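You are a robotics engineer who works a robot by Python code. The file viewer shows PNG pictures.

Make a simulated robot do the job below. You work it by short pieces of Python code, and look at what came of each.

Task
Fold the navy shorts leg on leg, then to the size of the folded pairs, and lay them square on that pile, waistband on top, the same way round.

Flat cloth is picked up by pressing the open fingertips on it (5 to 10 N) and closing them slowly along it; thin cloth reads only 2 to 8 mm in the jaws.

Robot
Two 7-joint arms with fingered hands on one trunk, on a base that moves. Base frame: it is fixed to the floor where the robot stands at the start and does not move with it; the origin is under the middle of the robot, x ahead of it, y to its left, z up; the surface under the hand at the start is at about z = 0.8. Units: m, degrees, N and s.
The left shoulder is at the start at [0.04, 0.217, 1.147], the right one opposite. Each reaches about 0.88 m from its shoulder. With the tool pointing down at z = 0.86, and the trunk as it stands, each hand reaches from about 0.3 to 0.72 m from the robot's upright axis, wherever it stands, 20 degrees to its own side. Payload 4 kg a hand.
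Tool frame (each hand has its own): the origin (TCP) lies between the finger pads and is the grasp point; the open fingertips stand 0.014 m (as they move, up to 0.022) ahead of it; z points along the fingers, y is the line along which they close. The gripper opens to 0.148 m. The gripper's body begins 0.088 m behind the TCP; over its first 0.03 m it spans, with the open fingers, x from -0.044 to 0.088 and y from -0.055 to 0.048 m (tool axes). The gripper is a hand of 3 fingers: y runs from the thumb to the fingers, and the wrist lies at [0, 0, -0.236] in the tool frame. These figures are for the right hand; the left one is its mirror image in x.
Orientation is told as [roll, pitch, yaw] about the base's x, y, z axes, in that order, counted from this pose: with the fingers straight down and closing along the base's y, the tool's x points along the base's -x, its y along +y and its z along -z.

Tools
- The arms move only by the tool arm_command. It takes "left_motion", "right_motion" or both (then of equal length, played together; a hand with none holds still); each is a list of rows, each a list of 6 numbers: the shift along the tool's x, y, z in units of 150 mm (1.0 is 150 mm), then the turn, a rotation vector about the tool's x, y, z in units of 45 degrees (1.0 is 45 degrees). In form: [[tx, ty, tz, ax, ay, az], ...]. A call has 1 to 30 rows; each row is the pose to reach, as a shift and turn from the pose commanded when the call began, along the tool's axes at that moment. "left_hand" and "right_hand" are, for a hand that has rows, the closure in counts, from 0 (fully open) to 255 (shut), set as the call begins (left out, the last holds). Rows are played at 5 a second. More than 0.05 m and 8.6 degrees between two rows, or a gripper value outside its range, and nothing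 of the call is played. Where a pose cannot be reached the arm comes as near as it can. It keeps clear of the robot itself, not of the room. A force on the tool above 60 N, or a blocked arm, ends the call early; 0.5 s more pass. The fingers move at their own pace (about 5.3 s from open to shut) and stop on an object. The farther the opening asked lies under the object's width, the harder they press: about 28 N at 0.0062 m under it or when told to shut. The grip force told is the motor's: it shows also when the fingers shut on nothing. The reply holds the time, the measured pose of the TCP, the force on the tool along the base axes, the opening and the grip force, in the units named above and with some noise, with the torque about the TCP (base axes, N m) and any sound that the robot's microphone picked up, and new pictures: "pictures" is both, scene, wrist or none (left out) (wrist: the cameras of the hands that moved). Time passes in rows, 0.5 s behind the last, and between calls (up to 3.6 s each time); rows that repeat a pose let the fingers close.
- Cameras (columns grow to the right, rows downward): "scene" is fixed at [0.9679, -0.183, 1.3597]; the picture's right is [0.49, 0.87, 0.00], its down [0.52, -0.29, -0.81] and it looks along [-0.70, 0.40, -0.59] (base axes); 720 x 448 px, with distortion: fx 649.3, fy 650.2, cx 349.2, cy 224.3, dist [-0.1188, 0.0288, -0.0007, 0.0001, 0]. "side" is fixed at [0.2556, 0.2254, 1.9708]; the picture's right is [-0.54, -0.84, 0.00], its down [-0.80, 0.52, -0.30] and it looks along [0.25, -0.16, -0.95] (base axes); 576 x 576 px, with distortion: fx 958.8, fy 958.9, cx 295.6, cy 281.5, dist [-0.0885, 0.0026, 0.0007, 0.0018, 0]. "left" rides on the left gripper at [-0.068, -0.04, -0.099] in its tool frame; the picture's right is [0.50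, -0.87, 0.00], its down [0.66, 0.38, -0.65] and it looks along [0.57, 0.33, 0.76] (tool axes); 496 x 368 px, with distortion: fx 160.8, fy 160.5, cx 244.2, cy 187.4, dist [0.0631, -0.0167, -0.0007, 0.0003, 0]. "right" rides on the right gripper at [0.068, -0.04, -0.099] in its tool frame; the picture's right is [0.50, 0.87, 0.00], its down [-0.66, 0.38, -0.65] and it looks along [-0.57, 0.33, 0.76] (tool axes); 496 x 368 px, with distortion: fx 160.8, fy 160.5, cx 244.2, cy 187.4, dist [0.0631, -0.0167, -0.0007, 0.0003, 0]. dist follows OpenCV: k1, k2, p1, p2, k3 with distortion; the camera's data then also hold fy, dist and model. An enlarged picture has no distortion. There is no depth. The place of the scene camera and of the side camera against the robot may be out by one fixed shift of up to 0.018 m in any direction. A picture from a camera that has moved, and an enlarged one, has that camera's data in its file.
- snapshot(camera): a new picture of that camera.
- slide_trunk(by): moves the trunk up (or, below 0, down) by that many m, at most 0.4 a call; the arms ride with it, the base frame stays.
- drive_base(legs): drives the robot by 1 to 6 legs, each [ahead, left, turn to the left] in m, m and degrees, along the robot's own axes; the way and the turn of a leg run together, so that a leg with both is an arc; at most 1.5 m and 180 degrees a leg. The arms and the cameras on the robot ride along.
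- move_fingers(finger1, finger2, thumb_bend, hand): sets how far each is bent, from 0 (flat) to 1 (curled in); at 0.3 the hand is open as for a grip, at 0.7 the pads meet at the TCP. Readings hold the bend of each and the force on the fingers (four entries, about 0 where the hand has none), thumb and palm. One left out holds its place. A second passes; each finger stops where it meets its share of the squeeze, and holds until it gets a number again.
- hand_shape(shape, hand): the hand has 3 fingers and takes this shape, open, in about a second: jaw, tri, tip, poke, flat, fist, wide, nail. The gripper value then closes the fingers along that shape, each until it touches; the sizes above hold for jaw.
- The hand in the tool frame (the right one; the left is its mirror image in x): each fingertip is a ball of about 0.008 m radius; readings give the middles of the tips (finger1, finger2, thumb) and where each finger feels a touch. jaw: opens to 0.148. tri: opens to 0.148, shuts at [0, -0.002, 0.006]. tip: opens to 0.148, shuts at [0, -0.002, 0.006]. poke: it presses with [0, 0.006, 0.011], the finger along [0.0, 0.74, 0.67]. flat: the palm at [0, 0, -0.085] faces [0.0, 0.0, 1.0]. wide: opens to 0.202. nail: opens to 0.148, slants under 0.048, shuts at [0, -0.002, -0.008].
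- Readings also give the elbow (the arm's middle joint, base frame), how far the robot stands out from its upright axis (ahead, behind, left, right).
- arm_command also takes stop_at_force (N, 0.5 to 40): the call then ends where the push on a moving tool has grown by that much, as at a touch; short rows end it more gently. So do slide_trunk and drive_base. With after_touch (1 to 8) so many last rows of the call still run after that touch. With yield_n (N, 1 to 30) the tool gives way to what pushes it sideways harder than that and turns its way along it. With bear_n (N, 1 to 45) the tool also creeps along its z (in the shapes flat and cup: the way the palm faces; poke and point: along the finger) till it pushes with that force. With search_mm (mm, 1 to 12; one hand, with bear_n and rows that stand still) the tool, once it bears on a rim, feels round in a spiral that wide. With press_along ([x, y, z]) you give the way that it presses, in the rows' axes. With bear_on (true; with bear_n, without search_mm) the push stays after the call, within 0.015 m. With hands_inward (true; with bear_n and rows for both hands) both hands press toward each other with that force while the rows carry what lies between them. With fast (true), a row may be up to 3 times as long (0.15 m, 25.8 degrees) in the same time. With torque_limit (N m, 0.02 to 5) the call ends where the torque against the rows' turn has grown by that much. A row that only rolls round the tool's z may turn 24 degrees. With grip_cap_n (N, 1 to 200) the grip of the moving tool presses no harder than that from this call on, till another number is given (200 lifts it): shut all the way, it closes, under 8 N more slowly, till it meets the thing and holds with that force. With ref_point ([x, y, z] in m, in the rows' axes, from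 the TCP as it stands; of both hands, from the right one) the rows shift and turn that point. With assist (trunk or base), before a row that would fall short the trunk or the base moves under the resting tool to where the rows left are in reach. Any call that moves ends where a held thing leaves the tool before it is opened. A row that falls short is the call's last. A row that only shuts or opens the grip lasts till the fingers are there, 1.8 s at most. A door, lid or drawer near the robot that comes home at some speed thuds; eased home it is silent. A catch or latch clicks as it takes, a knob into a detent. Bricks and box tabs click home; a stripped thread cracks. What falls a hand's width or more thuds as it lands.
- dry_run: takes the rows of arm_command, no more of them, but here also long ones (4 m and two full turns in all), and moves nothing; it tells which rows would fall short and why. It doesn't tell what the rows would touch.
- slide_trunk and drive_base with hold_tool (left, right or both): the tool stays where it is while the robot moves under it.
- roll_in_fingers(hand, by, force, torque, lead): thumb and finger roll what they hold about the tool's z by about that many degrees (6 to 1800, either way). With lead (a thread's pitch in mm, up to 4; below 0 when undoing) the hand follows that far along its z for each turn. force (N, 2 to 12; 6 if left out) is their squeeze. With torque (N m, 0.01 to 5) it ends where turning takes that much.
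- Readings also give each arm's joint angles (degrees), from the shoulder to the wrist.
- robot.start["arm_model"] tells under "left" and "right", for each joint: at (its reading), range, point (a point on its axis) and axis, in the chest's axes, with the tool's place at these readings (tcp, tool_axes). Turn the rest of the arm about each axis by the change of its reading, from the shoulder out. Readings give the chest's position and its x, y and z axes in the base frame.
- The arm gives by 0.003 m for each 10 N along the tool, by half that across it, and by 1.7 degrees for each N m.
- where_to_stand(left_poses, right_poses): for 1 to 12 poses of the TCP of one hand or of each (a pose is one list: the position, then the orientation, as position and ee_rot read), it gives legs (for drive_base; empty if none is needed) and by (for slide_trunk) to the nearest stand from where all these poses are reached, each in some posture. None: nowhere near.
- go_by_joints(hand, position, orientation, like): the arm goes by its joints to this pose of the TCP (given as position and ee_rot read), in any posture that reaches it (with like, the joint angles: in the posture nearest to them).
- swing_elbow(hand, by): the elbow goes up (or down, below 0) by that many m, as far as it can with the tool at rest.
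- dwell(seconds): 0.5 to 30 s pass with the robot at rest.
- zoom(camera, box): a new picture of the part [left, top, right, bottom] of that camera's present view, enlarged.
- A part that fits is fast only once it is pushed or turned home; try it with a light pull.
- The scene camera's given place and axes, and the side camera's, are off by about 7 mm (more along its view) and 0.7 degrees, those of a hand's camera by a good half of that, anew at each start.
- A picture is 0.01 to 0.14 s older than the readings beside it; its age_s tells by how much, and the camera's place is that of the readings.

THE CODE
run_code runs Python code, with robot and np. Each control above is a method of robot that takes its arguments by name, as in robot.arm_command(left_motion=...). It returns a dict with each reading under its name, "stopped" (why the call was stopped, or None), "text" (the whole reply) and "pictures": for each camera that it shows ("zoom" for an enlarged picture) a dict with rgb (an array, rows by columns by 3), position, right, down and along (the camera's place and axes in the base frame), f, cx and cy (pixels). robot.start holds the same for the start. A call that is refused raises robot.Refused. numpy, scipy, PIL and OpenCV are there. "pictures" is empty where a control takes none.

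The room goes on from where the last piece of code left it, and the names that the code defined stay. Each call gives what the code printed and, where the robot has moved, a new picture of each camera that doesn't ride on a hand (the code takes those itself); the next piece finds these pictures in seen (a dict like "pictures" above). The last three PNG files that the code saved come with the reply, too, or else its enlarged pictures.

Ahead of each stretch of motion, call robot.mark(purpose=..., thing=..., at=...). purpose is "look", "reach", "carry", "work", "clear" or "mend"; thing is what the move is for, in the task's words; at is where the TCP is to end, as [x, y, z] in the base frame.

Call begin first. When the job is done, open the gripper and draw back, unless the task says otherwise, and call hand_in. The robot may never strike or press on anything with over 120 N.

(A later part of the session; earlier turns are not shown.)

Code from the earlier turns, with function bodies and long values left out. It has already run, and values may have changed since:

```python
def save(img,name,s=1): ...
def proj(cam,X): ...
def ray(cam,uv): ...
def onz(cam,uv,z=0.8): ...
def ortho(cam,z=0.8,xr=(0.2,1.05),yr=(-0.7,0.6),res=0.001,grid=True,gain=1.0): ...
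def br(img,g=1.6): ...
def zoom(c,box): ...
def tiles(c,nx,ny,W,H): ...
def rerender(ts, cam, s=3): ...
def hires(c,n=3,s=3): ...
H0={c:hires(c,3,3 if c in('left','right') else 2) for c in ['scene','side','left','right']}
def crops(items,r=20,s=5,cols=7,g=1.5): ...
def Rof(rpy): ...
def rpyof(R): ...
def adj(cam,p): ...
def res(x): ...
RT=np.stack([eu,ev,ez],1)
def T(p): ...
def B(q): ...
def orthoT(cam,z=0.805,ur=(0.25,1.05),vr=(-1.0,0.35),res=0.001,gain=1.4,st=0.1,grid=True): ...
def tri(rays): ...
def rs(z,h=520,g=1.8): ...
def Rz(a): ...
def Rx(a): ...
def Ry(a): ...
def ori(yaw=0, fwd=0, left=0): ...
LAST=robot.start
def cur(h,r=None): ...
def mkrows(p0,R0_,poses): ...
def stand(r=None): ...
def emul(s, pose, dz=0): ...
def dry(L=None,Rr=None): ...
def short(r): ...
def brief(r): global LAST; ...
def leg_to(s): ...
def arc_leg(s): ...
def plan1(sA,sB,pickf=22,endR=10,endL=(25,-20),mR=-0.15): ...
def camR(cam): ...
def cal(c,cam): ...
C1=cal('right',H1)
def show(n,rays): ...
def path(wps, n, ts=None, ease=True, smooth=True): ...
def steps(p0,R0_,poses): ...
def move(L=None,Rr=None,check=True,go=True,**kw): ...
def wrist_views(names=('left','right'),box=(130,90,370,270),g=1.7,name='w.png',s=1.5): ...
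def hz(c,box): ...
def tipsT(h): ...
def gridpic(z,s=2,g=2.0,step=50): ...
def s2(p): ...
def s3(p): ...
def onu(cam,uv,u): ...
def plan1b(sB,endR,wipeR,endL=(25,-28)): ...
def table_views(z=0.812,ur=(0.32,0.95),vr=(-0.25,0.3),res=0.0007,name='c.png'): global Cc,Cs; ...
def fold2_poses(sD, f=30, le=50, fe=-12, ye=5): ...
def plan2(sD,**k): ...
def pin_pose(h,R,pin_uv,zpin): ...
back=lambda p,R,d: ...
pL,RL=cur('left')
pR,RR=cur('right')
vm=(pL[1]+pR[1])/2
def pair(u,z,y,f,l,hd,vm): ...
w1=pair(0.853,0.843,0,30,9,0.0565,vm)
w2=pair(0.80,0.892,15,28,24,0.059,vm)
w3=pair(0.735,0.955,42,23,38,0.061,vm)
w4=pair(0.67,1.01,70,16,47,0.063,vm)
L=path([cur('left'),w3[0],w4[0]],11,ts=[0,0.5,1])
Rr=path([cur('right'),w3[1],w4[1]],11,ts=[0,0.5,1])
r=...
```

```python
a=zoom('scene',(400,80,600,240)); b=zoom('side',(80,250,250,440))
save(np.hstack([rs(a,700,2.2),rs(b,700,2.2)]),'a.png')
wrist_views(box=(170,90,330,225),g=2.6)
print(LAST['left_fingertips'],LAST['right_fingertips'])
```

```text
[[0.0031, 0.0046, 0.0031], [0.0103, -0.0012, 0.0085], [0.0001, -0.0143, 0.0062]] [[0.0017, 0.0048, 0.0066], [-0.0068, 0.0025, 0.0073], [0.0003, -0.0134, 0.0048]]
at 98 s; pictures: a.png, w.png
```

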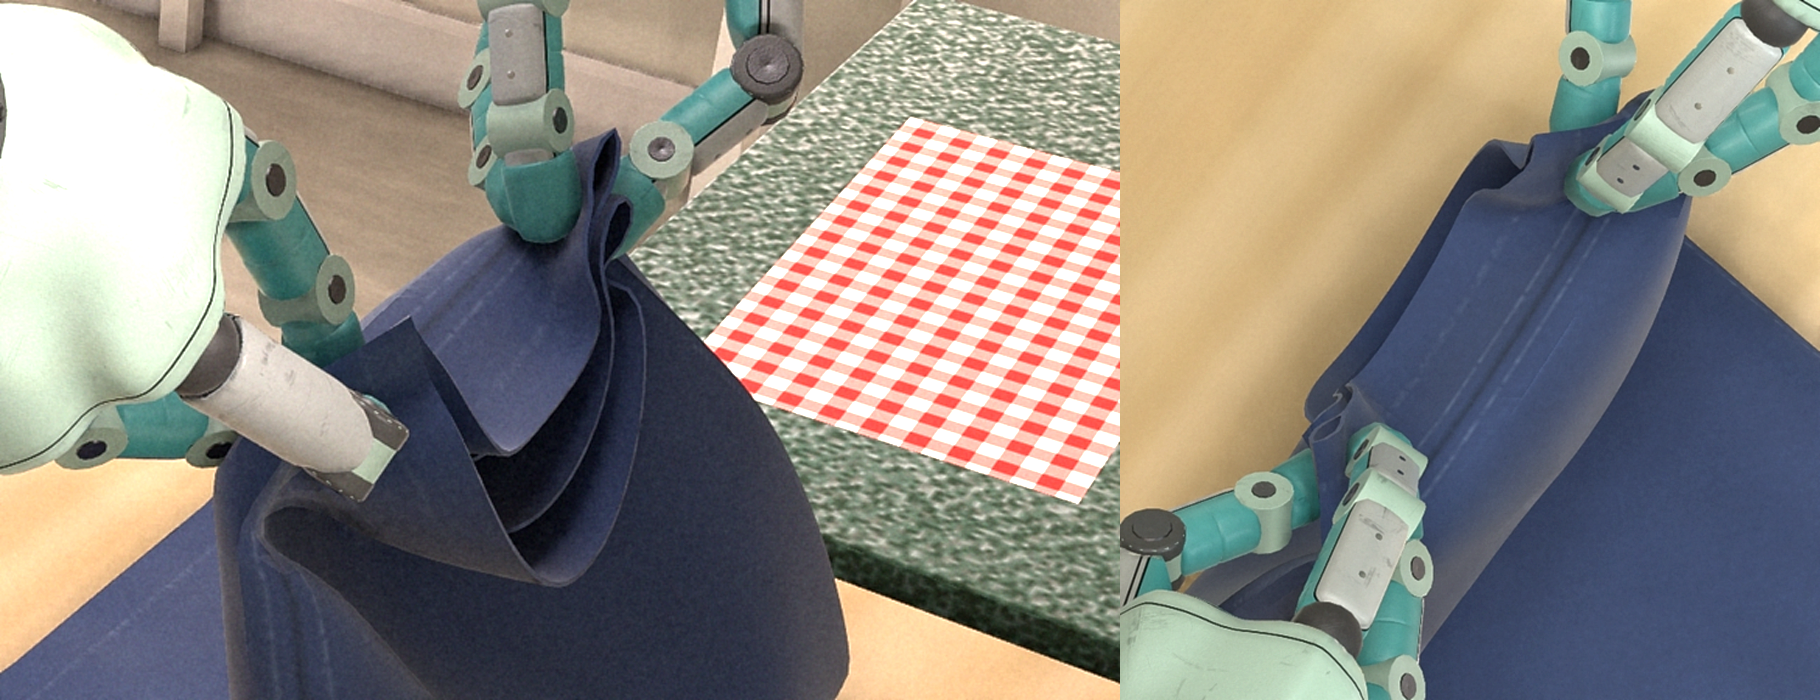

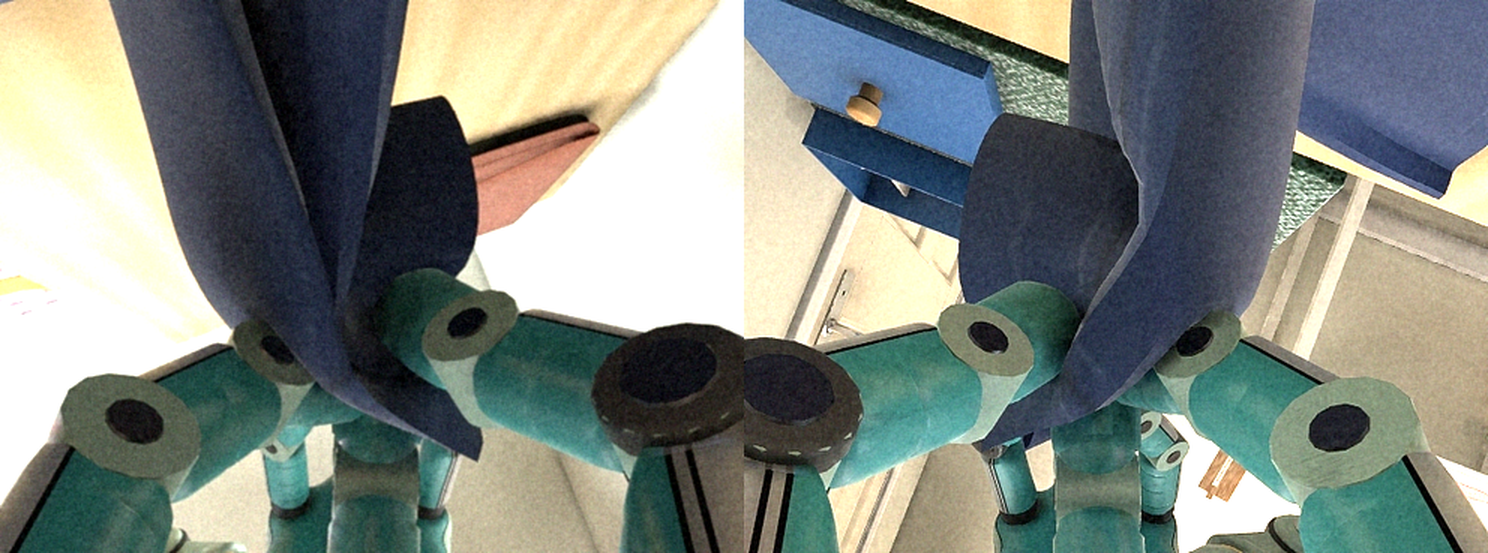

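```python
ws=[pair(0.525,0.985,108,6,62,0.0645,vm),pair(0.455,0.915,155,-8,60,0.066,vm),pair(0.390,0.843,177,-12,52,0.0665,vm)]
ts=[0,0.34,0.70,1]
L=path([cur('left')]+[w[0] for w in ws],24,ts=ts); Rr=path([cur('right')]+[w[1] for w in ws],24,ts=ts)
r=move(L,Rr)
if r:
    table_views(z=0.818,ur=(0.28,0.72),vr=(-0.25,0.3))
    a=zoom('scene',(230,130,570,390)); save(rs(a,800,2.0),'a.png')
    wrist_views(box=(0,0,496,368),g=2)
    print(r['left_fingertips'],r['right_fingertips'])
```

```text
L step (np.float64(0.0161), np.float64(6.2))
R step (np.float64(0.0161), np.float64(6.2))
t 102.8 stopped: None stand [-0.006 -0.003  0.3  ] chest z 1.1485
  left p [0.3887 0.0613 0.8434] dir [-0.18 -0.78 -0.6 ] F [-1.1  0.4  0.1] w 0.0012 gf 28.5 bend [0.74, 0.68, 0.67] ff [0.0, 0.0, 0.0, 0.0, 0.1, 0.0] elbow [0.25 0.46 0.98]
  right p [ 0.3886 -0.0717  0.8433] dir [-0.18  0.78 -0.6 ] F [ 1.7 -0.7 -2.9] w 0.0032 gf 28.3 bend [0.72, 0.69, 0.66] ff [0.0, 0.1, 0.1, 0.1, 0.0, 0.0] elbow [ 0.25 -0.47  0.99]
  * left joints allow a turn about the tool's z of [110.0, -240.0]
  * right joints allow a turn about the tool's z of [230.0, -110.0]
[[0.0049, 0.0041, 0.0014], [0.0109, -0.0007, 0.0074], [0.0006, -0.0133, 0.0055]] [[0.0008, 0.0031, 0.0064], [-0.0082, 0.002, 0.0084], [0.0003, -0.0134, 0.0048]]
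at 103 s; pictures: scene, side, c.png, a.png, w.png
```

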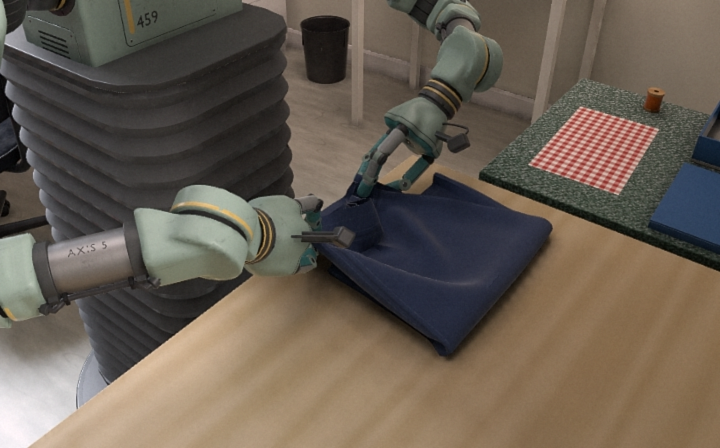

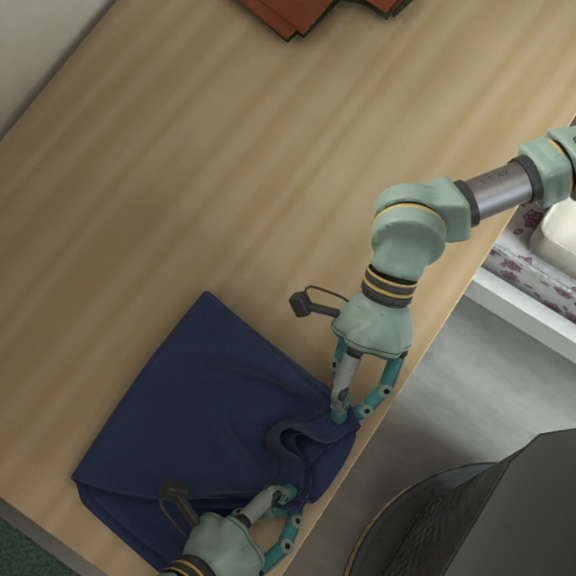

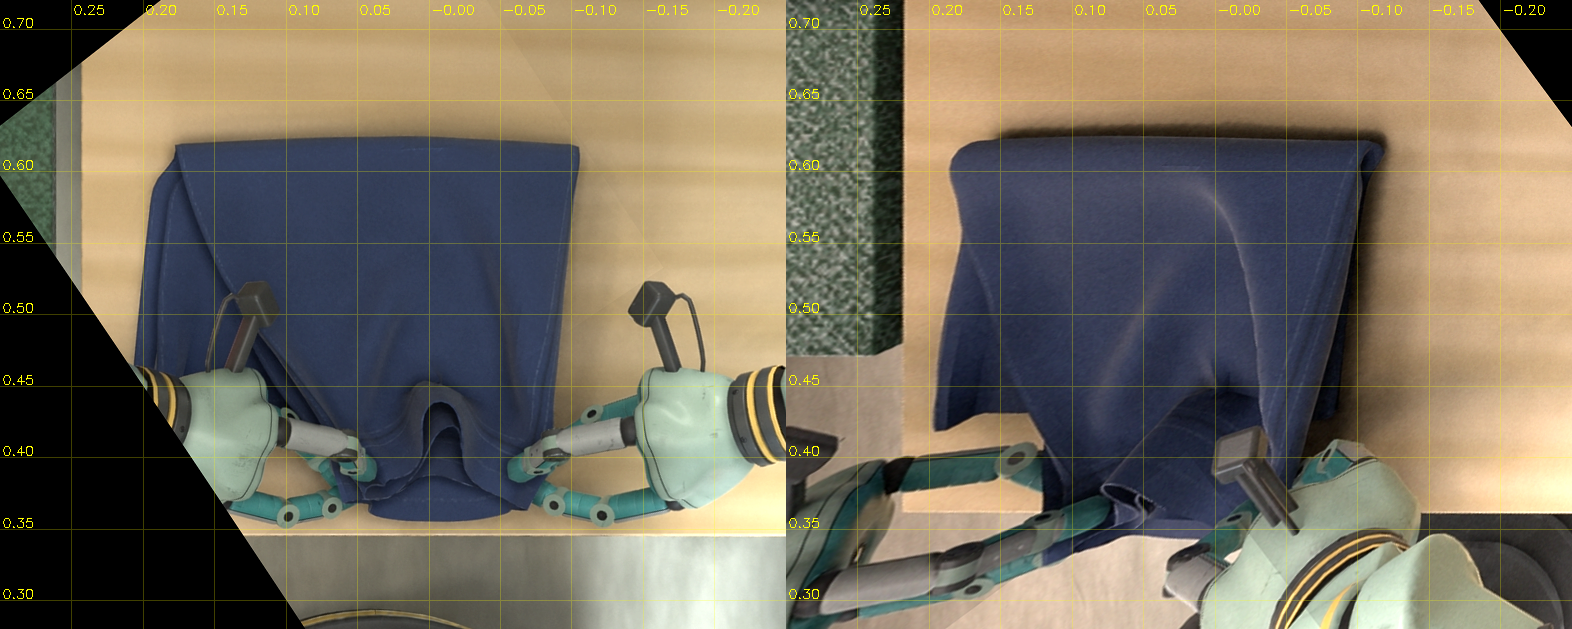

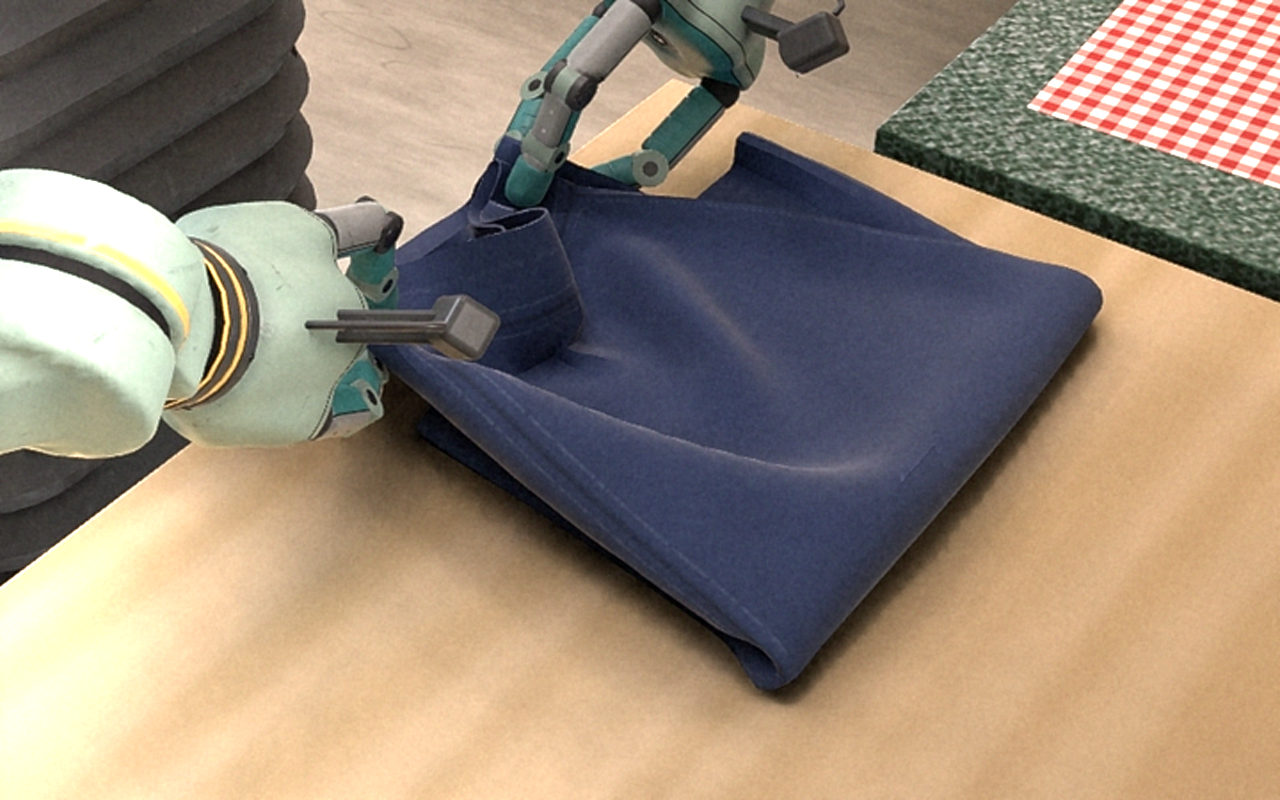

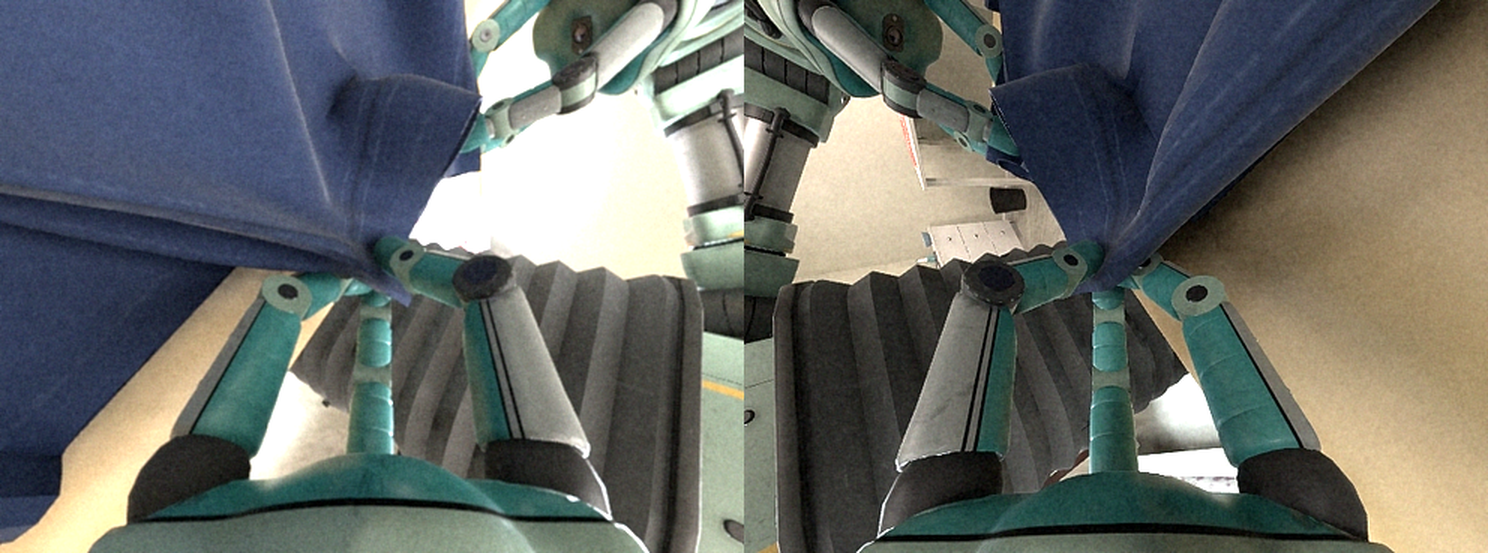

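```python
pL,RL=cur('left'); pR,RR=cur('right')
L=path([(pL,RL),((0.384,pL[1]+0.026,0.836),ori(-6,-14,-58))],7,ease=False)
Rr=path([(pR,RR),((0.384,pR[1]-0.014,0.836),ori(186,-14,58))],7,ease=False)
r=move(L,Rr,stop_at_force=3.5)
if r:
    a=zoom('scene',(260,150,480,315)); b=zoom('side',(220,370,400,560)); save(np.hstack([rs(a,700,2.0),rs(b,700,2.2)]),'a.png')
    wrist_views(box=(100,0,400,230),g=2)
    print(r['left_fingertips'],r['right_fingertips'])
```

```text
L step (np.float64(0.0039), np.float64(1.5))
R step (np.float64(0.0024), np.float64(1.5))
t 104.2 stopped: stopped in row 4 (left hand): the force on the tool changed by as much as was asked; the commanded pose now lies on the row's line, as far along as the tool got stand [-0.006 -0.003  0.3  ] chest z 1.1486
  left p [0.3879 0.0673 0.8415] dir [-0.19 -0.8  -0.57] F [-2.  -0.6  0.3] w 0.0012 gf 28.2 bend [0.74, 0.68, 0.67] ff [0.0, 0.0, 0.1, 0.0, 0.1, 0.0] elbow [0.24 0.46 0.98]
  right p [ 0.3876 -0.0737  0.8413] dir [-0.19  0.8  -0.57] F [ 0.3 -0.3 -3. ] w 0.0032 gf 28.0 bend [0.72, 0.69, 0.66] ff [0.0, 0.0, 0.0, 0.0, 0.0, 0.1] elbow [ 0.25 -0.48  0.99]
  * left joints allow a turn about the tool's z of [100.0, -240.0]
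  * right joints allow a turn about the tool's z of [240.0, -100.0]
[[0.0049, 0.0041, 0.0014], [0.0109, -0.0007, 0.0074], [0.0006, -0.0133, 0.0055]] [[0.0008, 0.0031, 0.0064], [-0.0082, 0.002, 0.0084], [0.0003, -0.0134, 0.0048]]
at 104 s; pictures: scene, side, a.png, w.png
```

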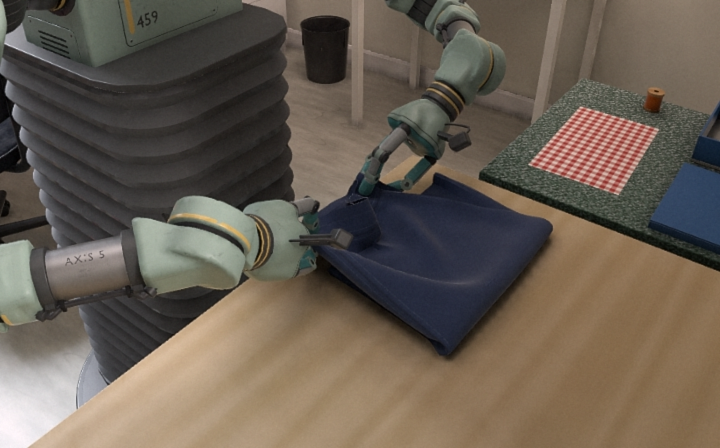

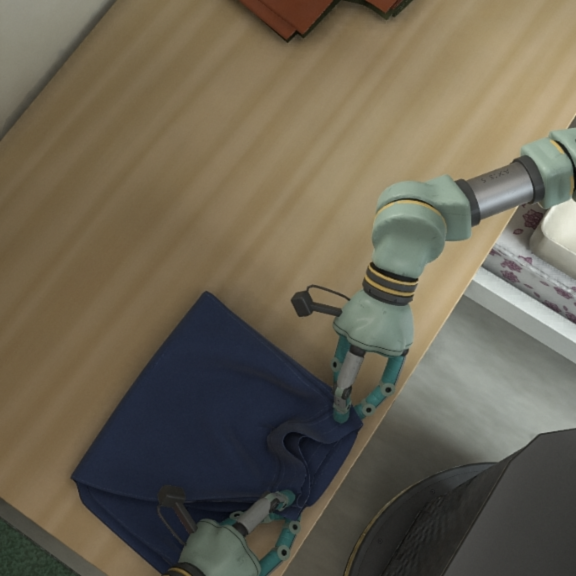

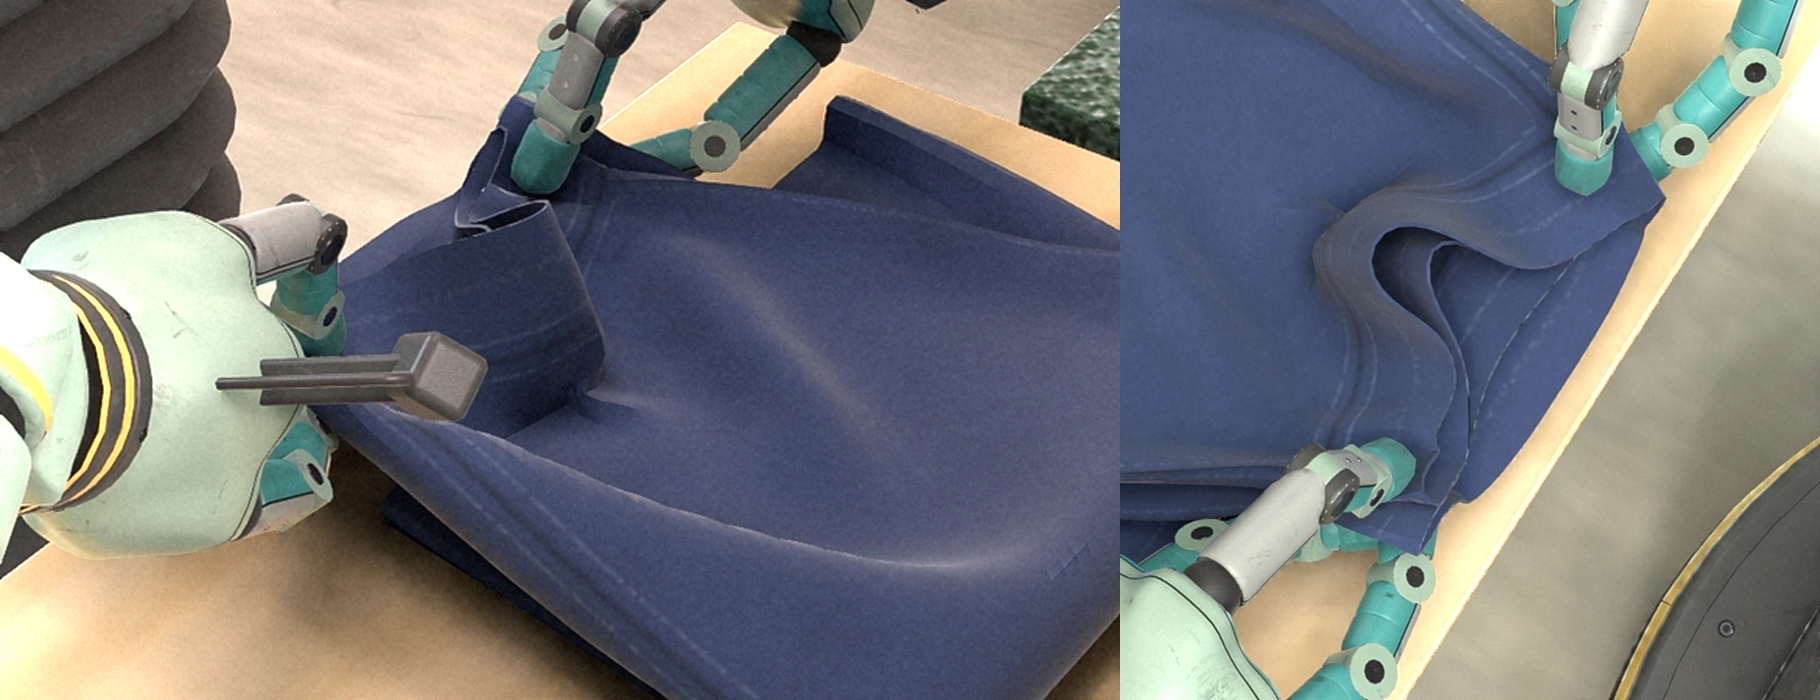

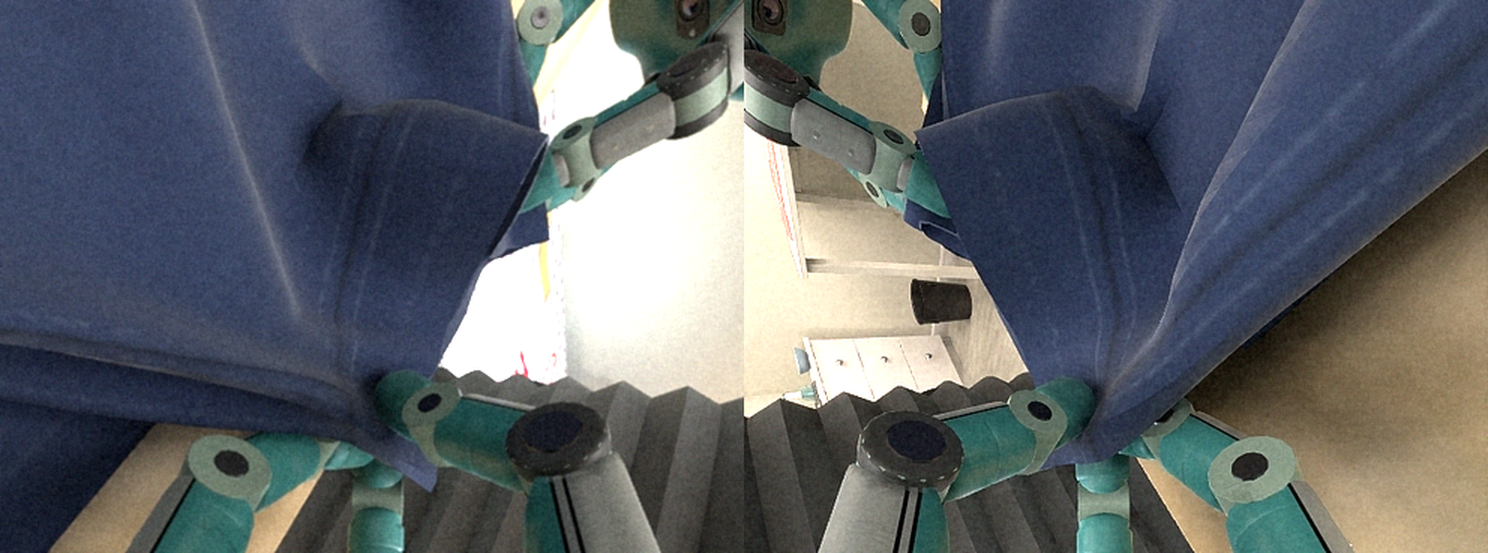

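```python
pL,RL=cur('left')
L=[(pL,RL)]*2+path([(pL,RL),((0.385,0.103,0.836),ori(-4,-12,-58))],9,ease=False)
r=move(L,None,left_hand=255,grip_cap_n=3,stop_at_force=12)
if r:
    a=zoom('scene',(260,140,480,305)); b=zoom('side',(210,380,390,570)); save(np.hstack([rs(a,700,2.0),rs(b,700,2.2)]),'a.png')
    wrist_views(box=(100,0,400,230),g=2)
    print(r['left_fingertips'],r['right_fingertips'])
```

```text
L step (np.float64(0.004), np.float64(0.7))
t 107.0 stopped: None stand [-0.006 -0.003  0.3  ] chest z 1.1486
  left p [0.3848 0.1014 0.8359] dir [-0.18 -0.85 -0.5 ] F [-1.7 -3.4 -0.4] w 0.0 gf 3.3 bend [0.71, 0.69, 0.67] ff [0.1, 0.1, 0.0, 0.0, 0.0, 0.0] elbow [0.21 0.48 0.98]
  right p [ 0.3872 -0.0722  0.8415] dir [-0.19  0.8  -0.57] F [-0.2  1.8 -2.7] w 0.0032 gf 27.5 bend [0.72, 0.69, 0.66] ff [0.0, 0.0, 0.1, 0.0, 0.0, 0.1] elbow [ 0.25 -0.47  0.99]
  * left joints allow a turn about the tool's z of [80.0, -260.0]
[[-0.0044, 0.0037, 0.0065], [0.0072, 0.0008, 0.0081], [0.0004, -0.0166, 0.0078]] [[0.0008, 0.0031, 0.0064], [-0.0082, 0.002, 0.0084], [0.0003, -0.0134, 0.0048]]
at 107 s; pictures: scene, side, a.png, w.png
```

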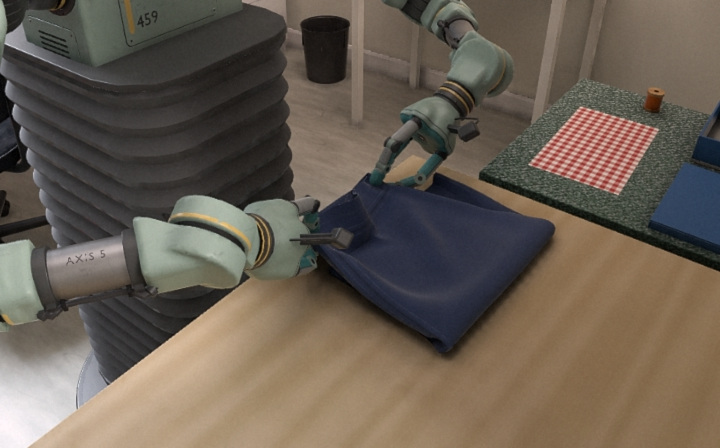

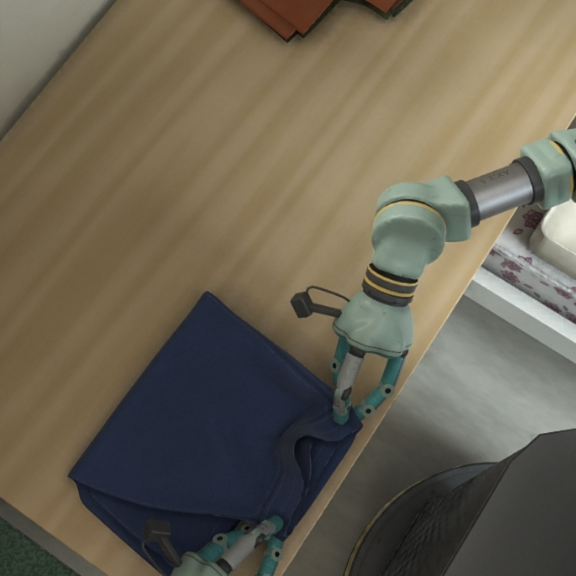

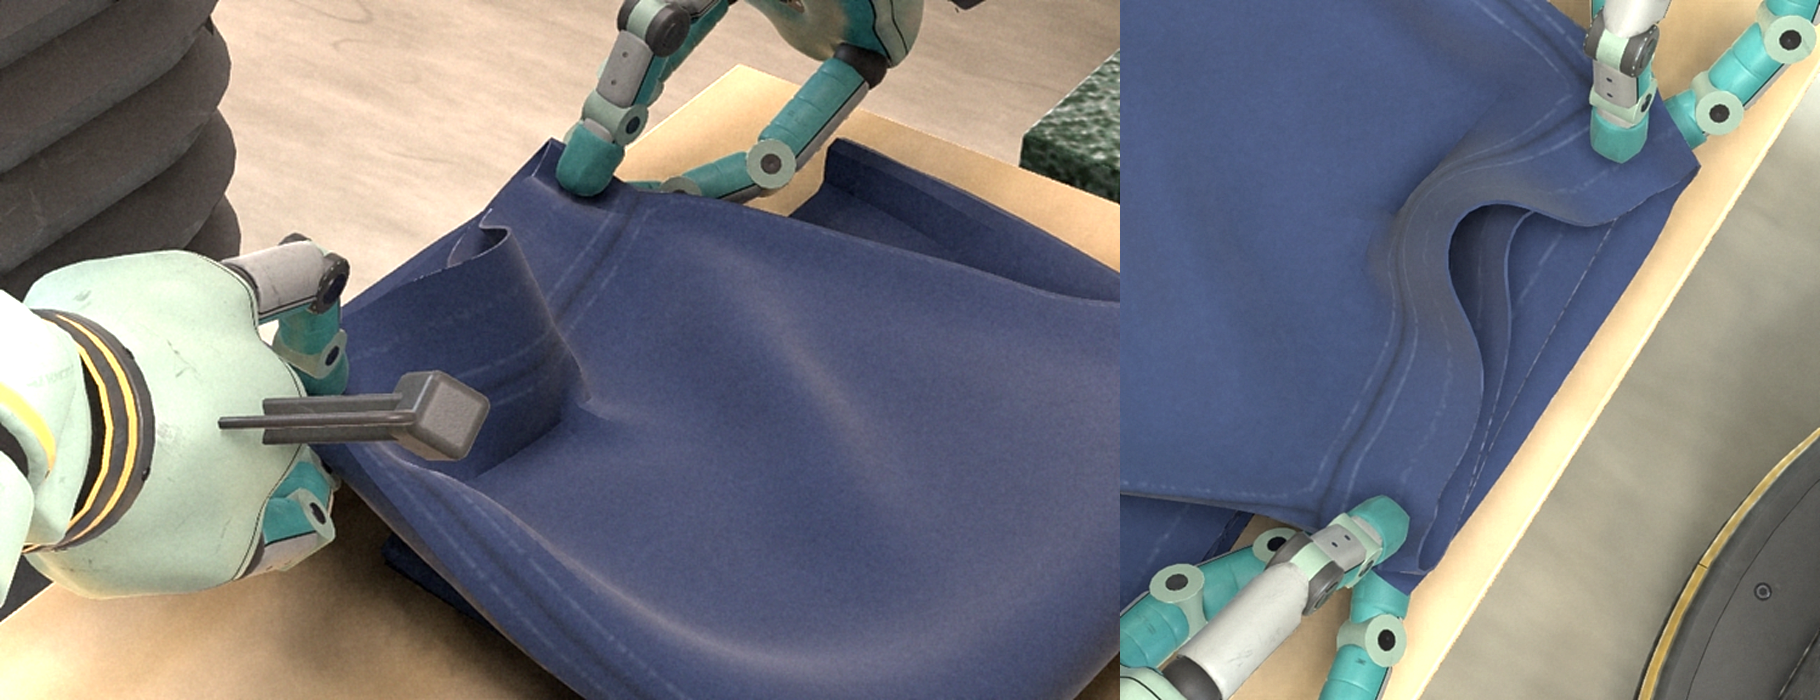

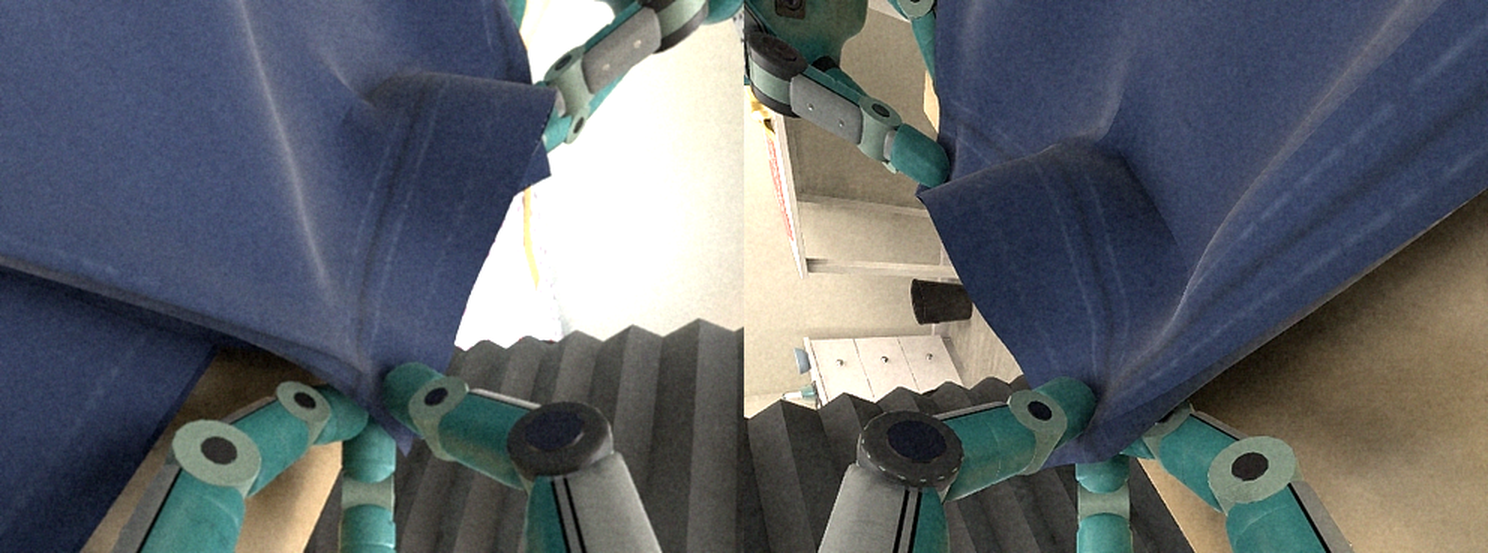

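```python
pL,RL=cur('left')
r=move(path([(pL,RL),(pL+[0,-0.005,0],RL)],2,ease=False),None,left_hand=255,grip_cap_n=14,check=False)
pR,RR=cur('right')
Rr=[(pR,RR)]*2+path([(pR,RR),((0.385,pR[1]-0.028,0.836),ori(184,-12,58))],8,ease=False)
r=move(None,Rr,right_hand=255,grip_cap_n=3,stop_at_force=12)
if r:
    a=zoom('scene',(260,140,480,305)); b=zoom('side',(210,380,390,570)); save(np.hstack([rs(a,700,2.0),rs(b,700,2.2)]),'a.png')
    table_views(z=0.835,ur=(0.28,0.72),vr=(-0.25,0.3))
    print(r['left_fingertips'],r['right_fingertips'])
```

```text
L step (np.float64(0.0025), np.float64(0.0))
t 107.8 stopped: None stand [-0.006 -0.003  0.3  ] chest z 1.1486
  left p [0.3853 0.0978 0.8361] dir [-0.18 -0.85 -0.5 ] F [-2.2 -0.3  0.4] w 0.0 gf 13.8 bend [0.71, 0.7, 0.68] ff [0.1, 0.0, 0.0, 0.1, 0.0, 0.0] elbow [0.21 0.48 0.98]
  right p [ 0.3876 -0.0732  0.8414] dir [-0.19  0.8  -0.57] F [ 0.1  0.3 -3. ] w 0.0032 gf 27.8 bend [0.72, 0.69, 0.66] ff [0.0, 0.0, 0.1, 0.0, 0.0, 0.0] elbow [ 0.25 -0.48  0.99]
  * left joints allow a turn about the tool's z of [80.0, -260.0]
R step (np.float64(0.0036), np.float64(0.8))
t 110.4 stopped: None stand [-0.006 -0.003  0.3  ] chest z 1.1485
  left p [0.3852 0.098  0.8359] dir [-0.18 -0.85 -0.5 ] F [-1.9  0.1  0. ] w 0.0 gf 14.3 bend [0.71, 0.7, 0.68] ff [0.1, 0.0, 0.0, 0.0, 0.0, 0.0] elbow [0.21 0.48 0.98]
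  right p [ 0.3845 -0.1024  0.8364] dir [-0.17  0.84 -0.51] F [ 0.4  0.2 -3.4] w 0.0 gf 3.2 bend [0.7, 0.7, 0.67] ff [0.1, 0.1, 0.0, 0.1, 0.0, 0.1] elbow [ 0.22 -0.49  0.98]
  * right joints allow a turn about the tool's z of [310.0, -90.0]
[[-0.0032, 0.0045, 0.006], [0.0063, 0.0011, 0.0082], [0.0002, -0.0153, 0.0068]] [[0.0048, 0.0011, 0.0081], [-0.0062, -0.0003, 0.0065], [-0.0006, -0.0139, 0.0064]]
at 110 s; pictures: scene, side, a.png, c.png
```

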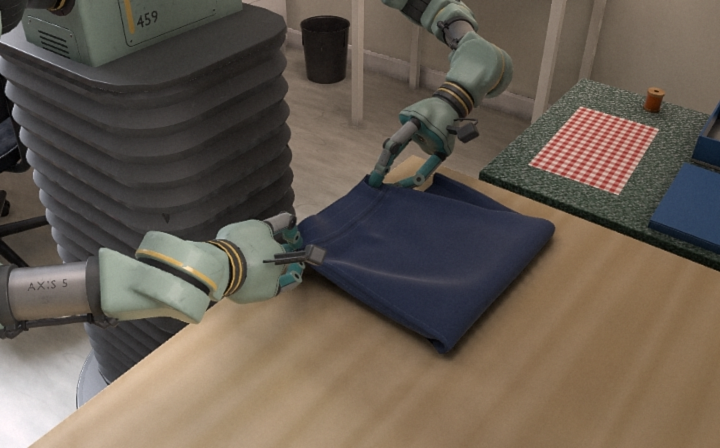

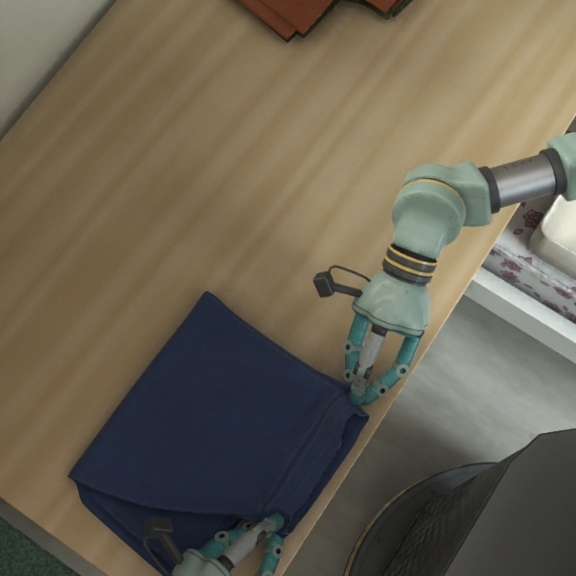

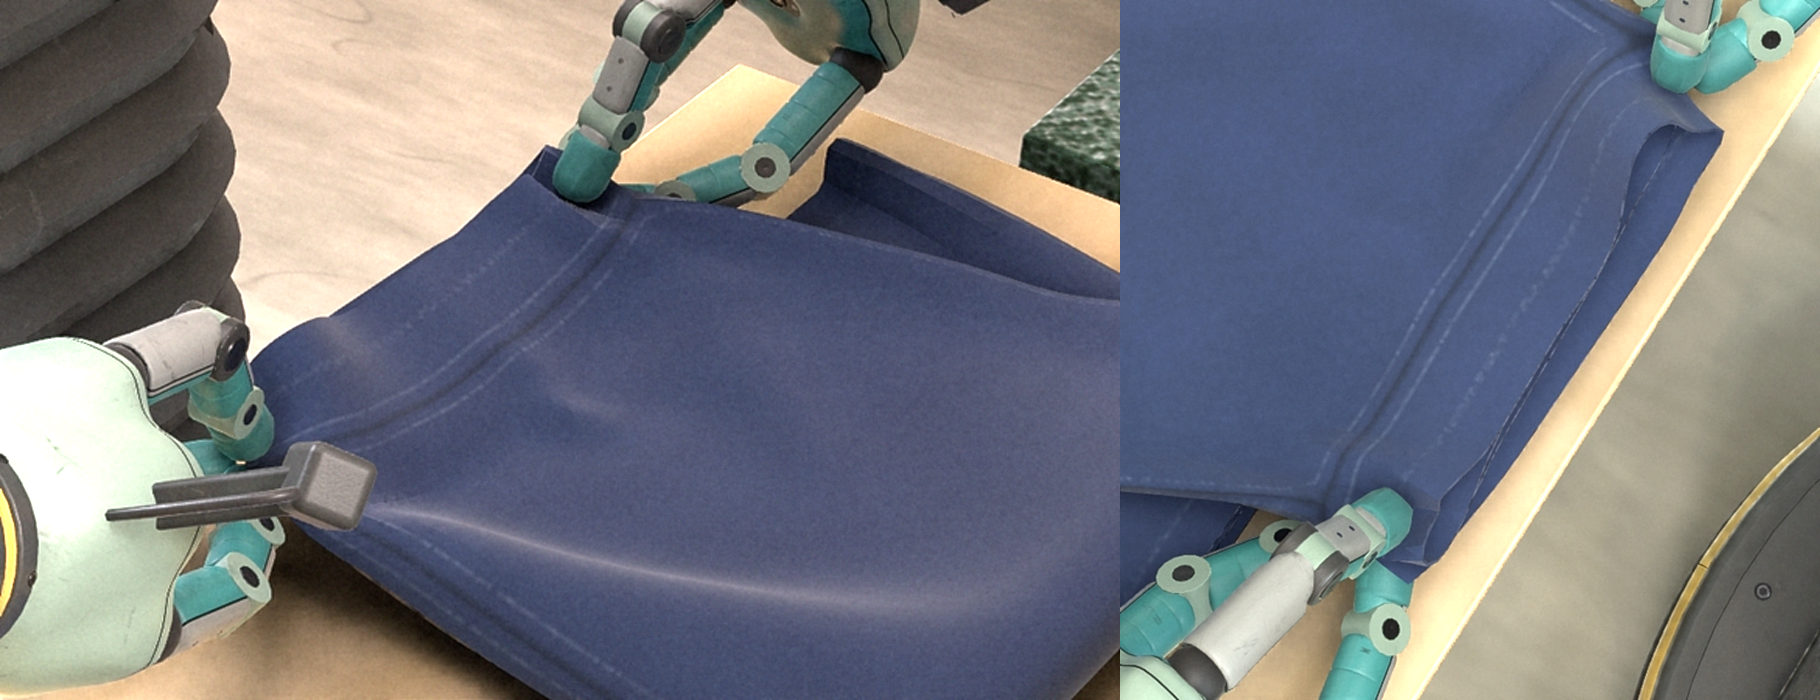

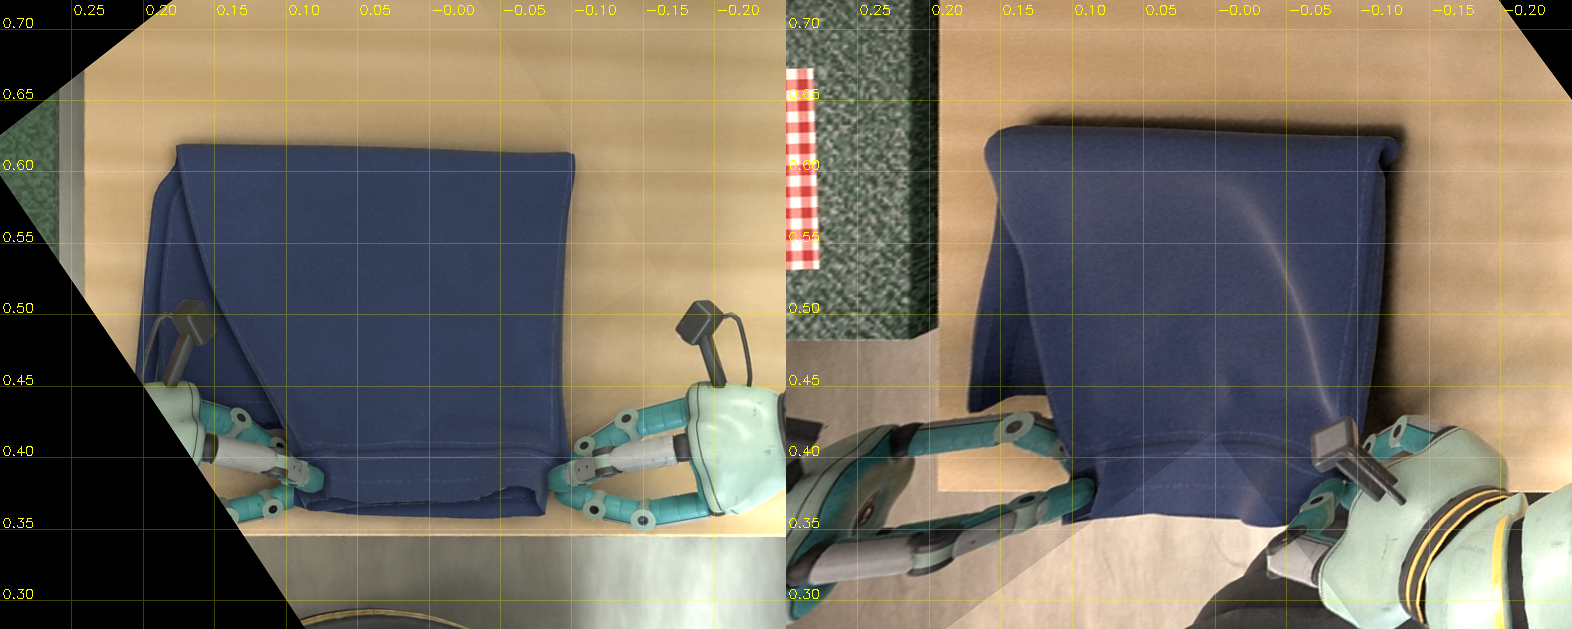

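```python
for z in(0.1,0.2,0.3,0.4): print('bed edge',z,T(onz(C1,[(744,10),(752,220),(722,10),(735,220)],z))[:,:2].ravel())
print('table leg',T(onz(C1,[(768,175),(768,200),(785,174)],0.0))[:,:2].ravel())
def aim(az,tilt,roll=0):
    # thumb on top/front: tool leans 'tilt' from the vertical toward azimuth az
    return Rz(az)@ori(90+roll,tilt,0)
def sh(s,h,zs):
    sg=1 if h=='left' else -1
    q=Rz(s[2])@np.array([0.040,sg*0.2165,0]); return np.array([s[0]+q[0],s[1]+q[1],zs])
def support(h): a=np.radians(abs(h)); return 0.15*np.cos(a)+0.085*np.sin(a)+0.075
tL=np.array([0.856,-0.556,0.856]); tR=np.array([0.839,-0.733,0.856])
for h in(-14,-17,-20,-23,-26):
    s=(0.346-support(h)-0.012,-0.205,h)
    print(h,np.round(s,3),[ (t,round(np.linalg.norm(tL-0.236*aim(-30,t)[:,2]-sh(s,'left',0.99)),3),round(np.linalg.norm(tR-0.236*aim(-16,t)[:,2]-sh(s,'right',0.99)),3)) for t in(55,60,65,70)])
def tobase(p,R): return [float(x) for x in np.r_[B(p),rpyof(RT@R)]]
print(robot.where_to_stand(left_poses=[tobase(tL,aim(-32,62))],right_poses=[tobase(tR,aim(-18,62))])['text'])
```

```text
bed edge 0.1 [ 0.1718 -0.4529  0.4129 -0.4571  0.1689 -0.4845  0.4101 -0.4875]
bed edge 0.2 [ 0.1836 -0.4555  0.4024 -0.4593  0.181  -0.4842  0.3998 -0.4869]
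bed edge 0.3 [ 0.1955 -0.4581  0.3918 -0.4616  0.1931 -0.4839  0.3895 -0.4863]
bed edge 0.4 [ 0.2073 -0.4608  0.3813 -0.4638  0.2052 -0.4836  0.3792 -0.4857]
table leg [ 0.3601 -0.4209  0.3961 -0.4224  0.3618 -0.3893]
-14 [  0.093  -0.205 -14.   ] [(55, np.float64(0.679), np.float64(0.628)), (60, np.float64(0.669), np.float64(0.617)), (65, np.float64(0.66), np.float64(0.609)), (70, np.float64(0.654), np.float64(0.602))]
-17 [  0.091  -0.205 -17.   ] [(55, np.float64(0.67), np.float64(0.641)), (60, np.float64(0.659), np.float64(0.63)), (65, np.float64(0.651), np.float64(0.621)), (70, np.float64(0.644), np.float64(0.615))]
-20 [  0.089  -0.205 -20.   ] [(55, np.float64(0.66), np.float64(0.654)), (60, np.float64(0.649), np.float64(0.643)), (65, np.float64(0.641), np.float64(0.634)), (70, np.float64(0.634), np.float64(0.628))]
-23 [  0.088  -0.205 -23.   ] [(55, np.float64(0.649), np.float64(0.666)), (60, np.float64(0.639), np.float64(0.655)), (65, np.float64(0.63), np.float64(0.646)), (70, np.float64(0.624), np.float64(0.64))]
-26 [  0.087  -0.205 -26.   ] [(55, np.float64(0.639), np.float64(0.678)), (60, np.float64(0.628), np.float64(0.667)), (65, np.float64(0.619), np.float64(0.659)), (70, np.float64(0.613), np.float64(0.652))]
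legs: None
by: None
at 110 s; pictures: scene, side
```

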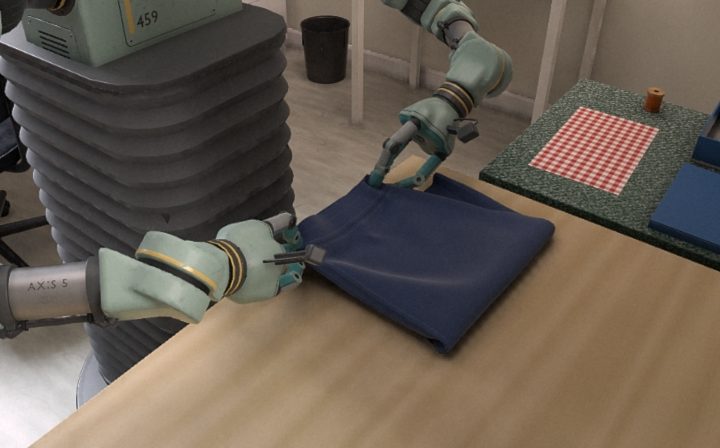

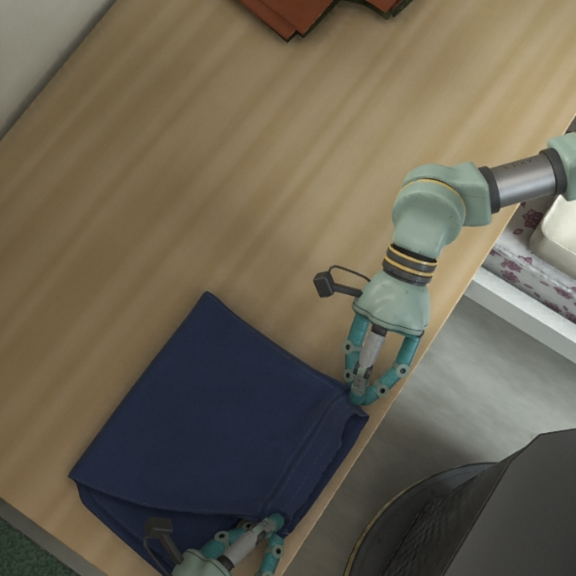

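```python
def wts(L=None,Rr=None):
    kw={}
    if L: kw['left_poses']=[tobase(*p) for p in L]
    if Rr: kw['right_poses']=[tobase(*p) for p in Rr]
    r=robot.where_to_stand(**kw)
    if r['legs'] is None: return None
    s=stand().copy()
    for a,l,t in r['legs']:
        th=np.radians(t); V=np.eye(2) if abs(th)<1e-6 else np.array([[np.sin(th),-(1-np.cos(th))],[1-np.cos(th),np.sin(th)]])/th
        d=Rz(s[2])[:2,:2]@V@np.array([a,l]); s+=[d[0],d[1],t]
    return s.round(3),r['legs'],r['by']
for du in(0.02,0.04,0.06,0.09,0.12): print(du,wts([(tL-[du,0,0],aim(-35,62))],[(tR-[du,0,0],aim(-18,62))]))
for v in(-0.85,-0.95,-1.05,-1.15): print('probe right',v,wts(None,[((0.1,v,1.0),ori())]))
for u in(0.80,0.86,0.92,0.98): print('probe ahead',u,wts([((u,0.1,0.95),ori())],[((u,-0.3,0.95),ori())]))
a=zoom('left',(250,130,400,260)); save(rs(a,700,1.0),'a.png')
save(br(H0['left']['rgb'][0:400,1150:1488],1.0),'b.png',2)
```

```text
0.02 None
0.04 (array([  0.145,  -0.152, -29.7  ]), [[0.15, -0.15, 0.0], [0.0, 0.0, -30.0]], -0.2)
0.06 (array([  0.145,  -0.152, -29.7  ]), [[0.15, -0.15, 0.0], [0.0, 0.0, -30.0]], -0.2)
0.09 (array([ 0.071, -0.303,  0.3  ]), [[0.075, -0.3, 0.0]], -0.1)
0.12 (array([  0.145,  -0.152, -29.7  ]), [[0.15, -0.15, 0.0], [0.0, 0.0, -30.0]], -0.2)
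probe right -0.85 (array([-0.005, -0.153,  0.3  ]), [[0.0, -0.15, 0.0]], 0.0)
probe right -0.95 (array([-0.004, -0.228,  0.3  ]), [[0.0, -0.225, 0.0]], 0.0)
probe right -1.05 (array([ 0.071, -0.303,  0.3  ]), [[0.075, -0.3, 0.0]], 0.1)
probe right -1.15 None
probe ahead 0.8 (array([ 0.22 , -0.077,  0.3  ]), [[0.225, -0.075, 0.0]], -0.2)
probe ahead 0.86 None
probe ahead 0.92 None
probe ahead 0.98 None
at 110 s; pictures: scene, side, a.png, b.png
```

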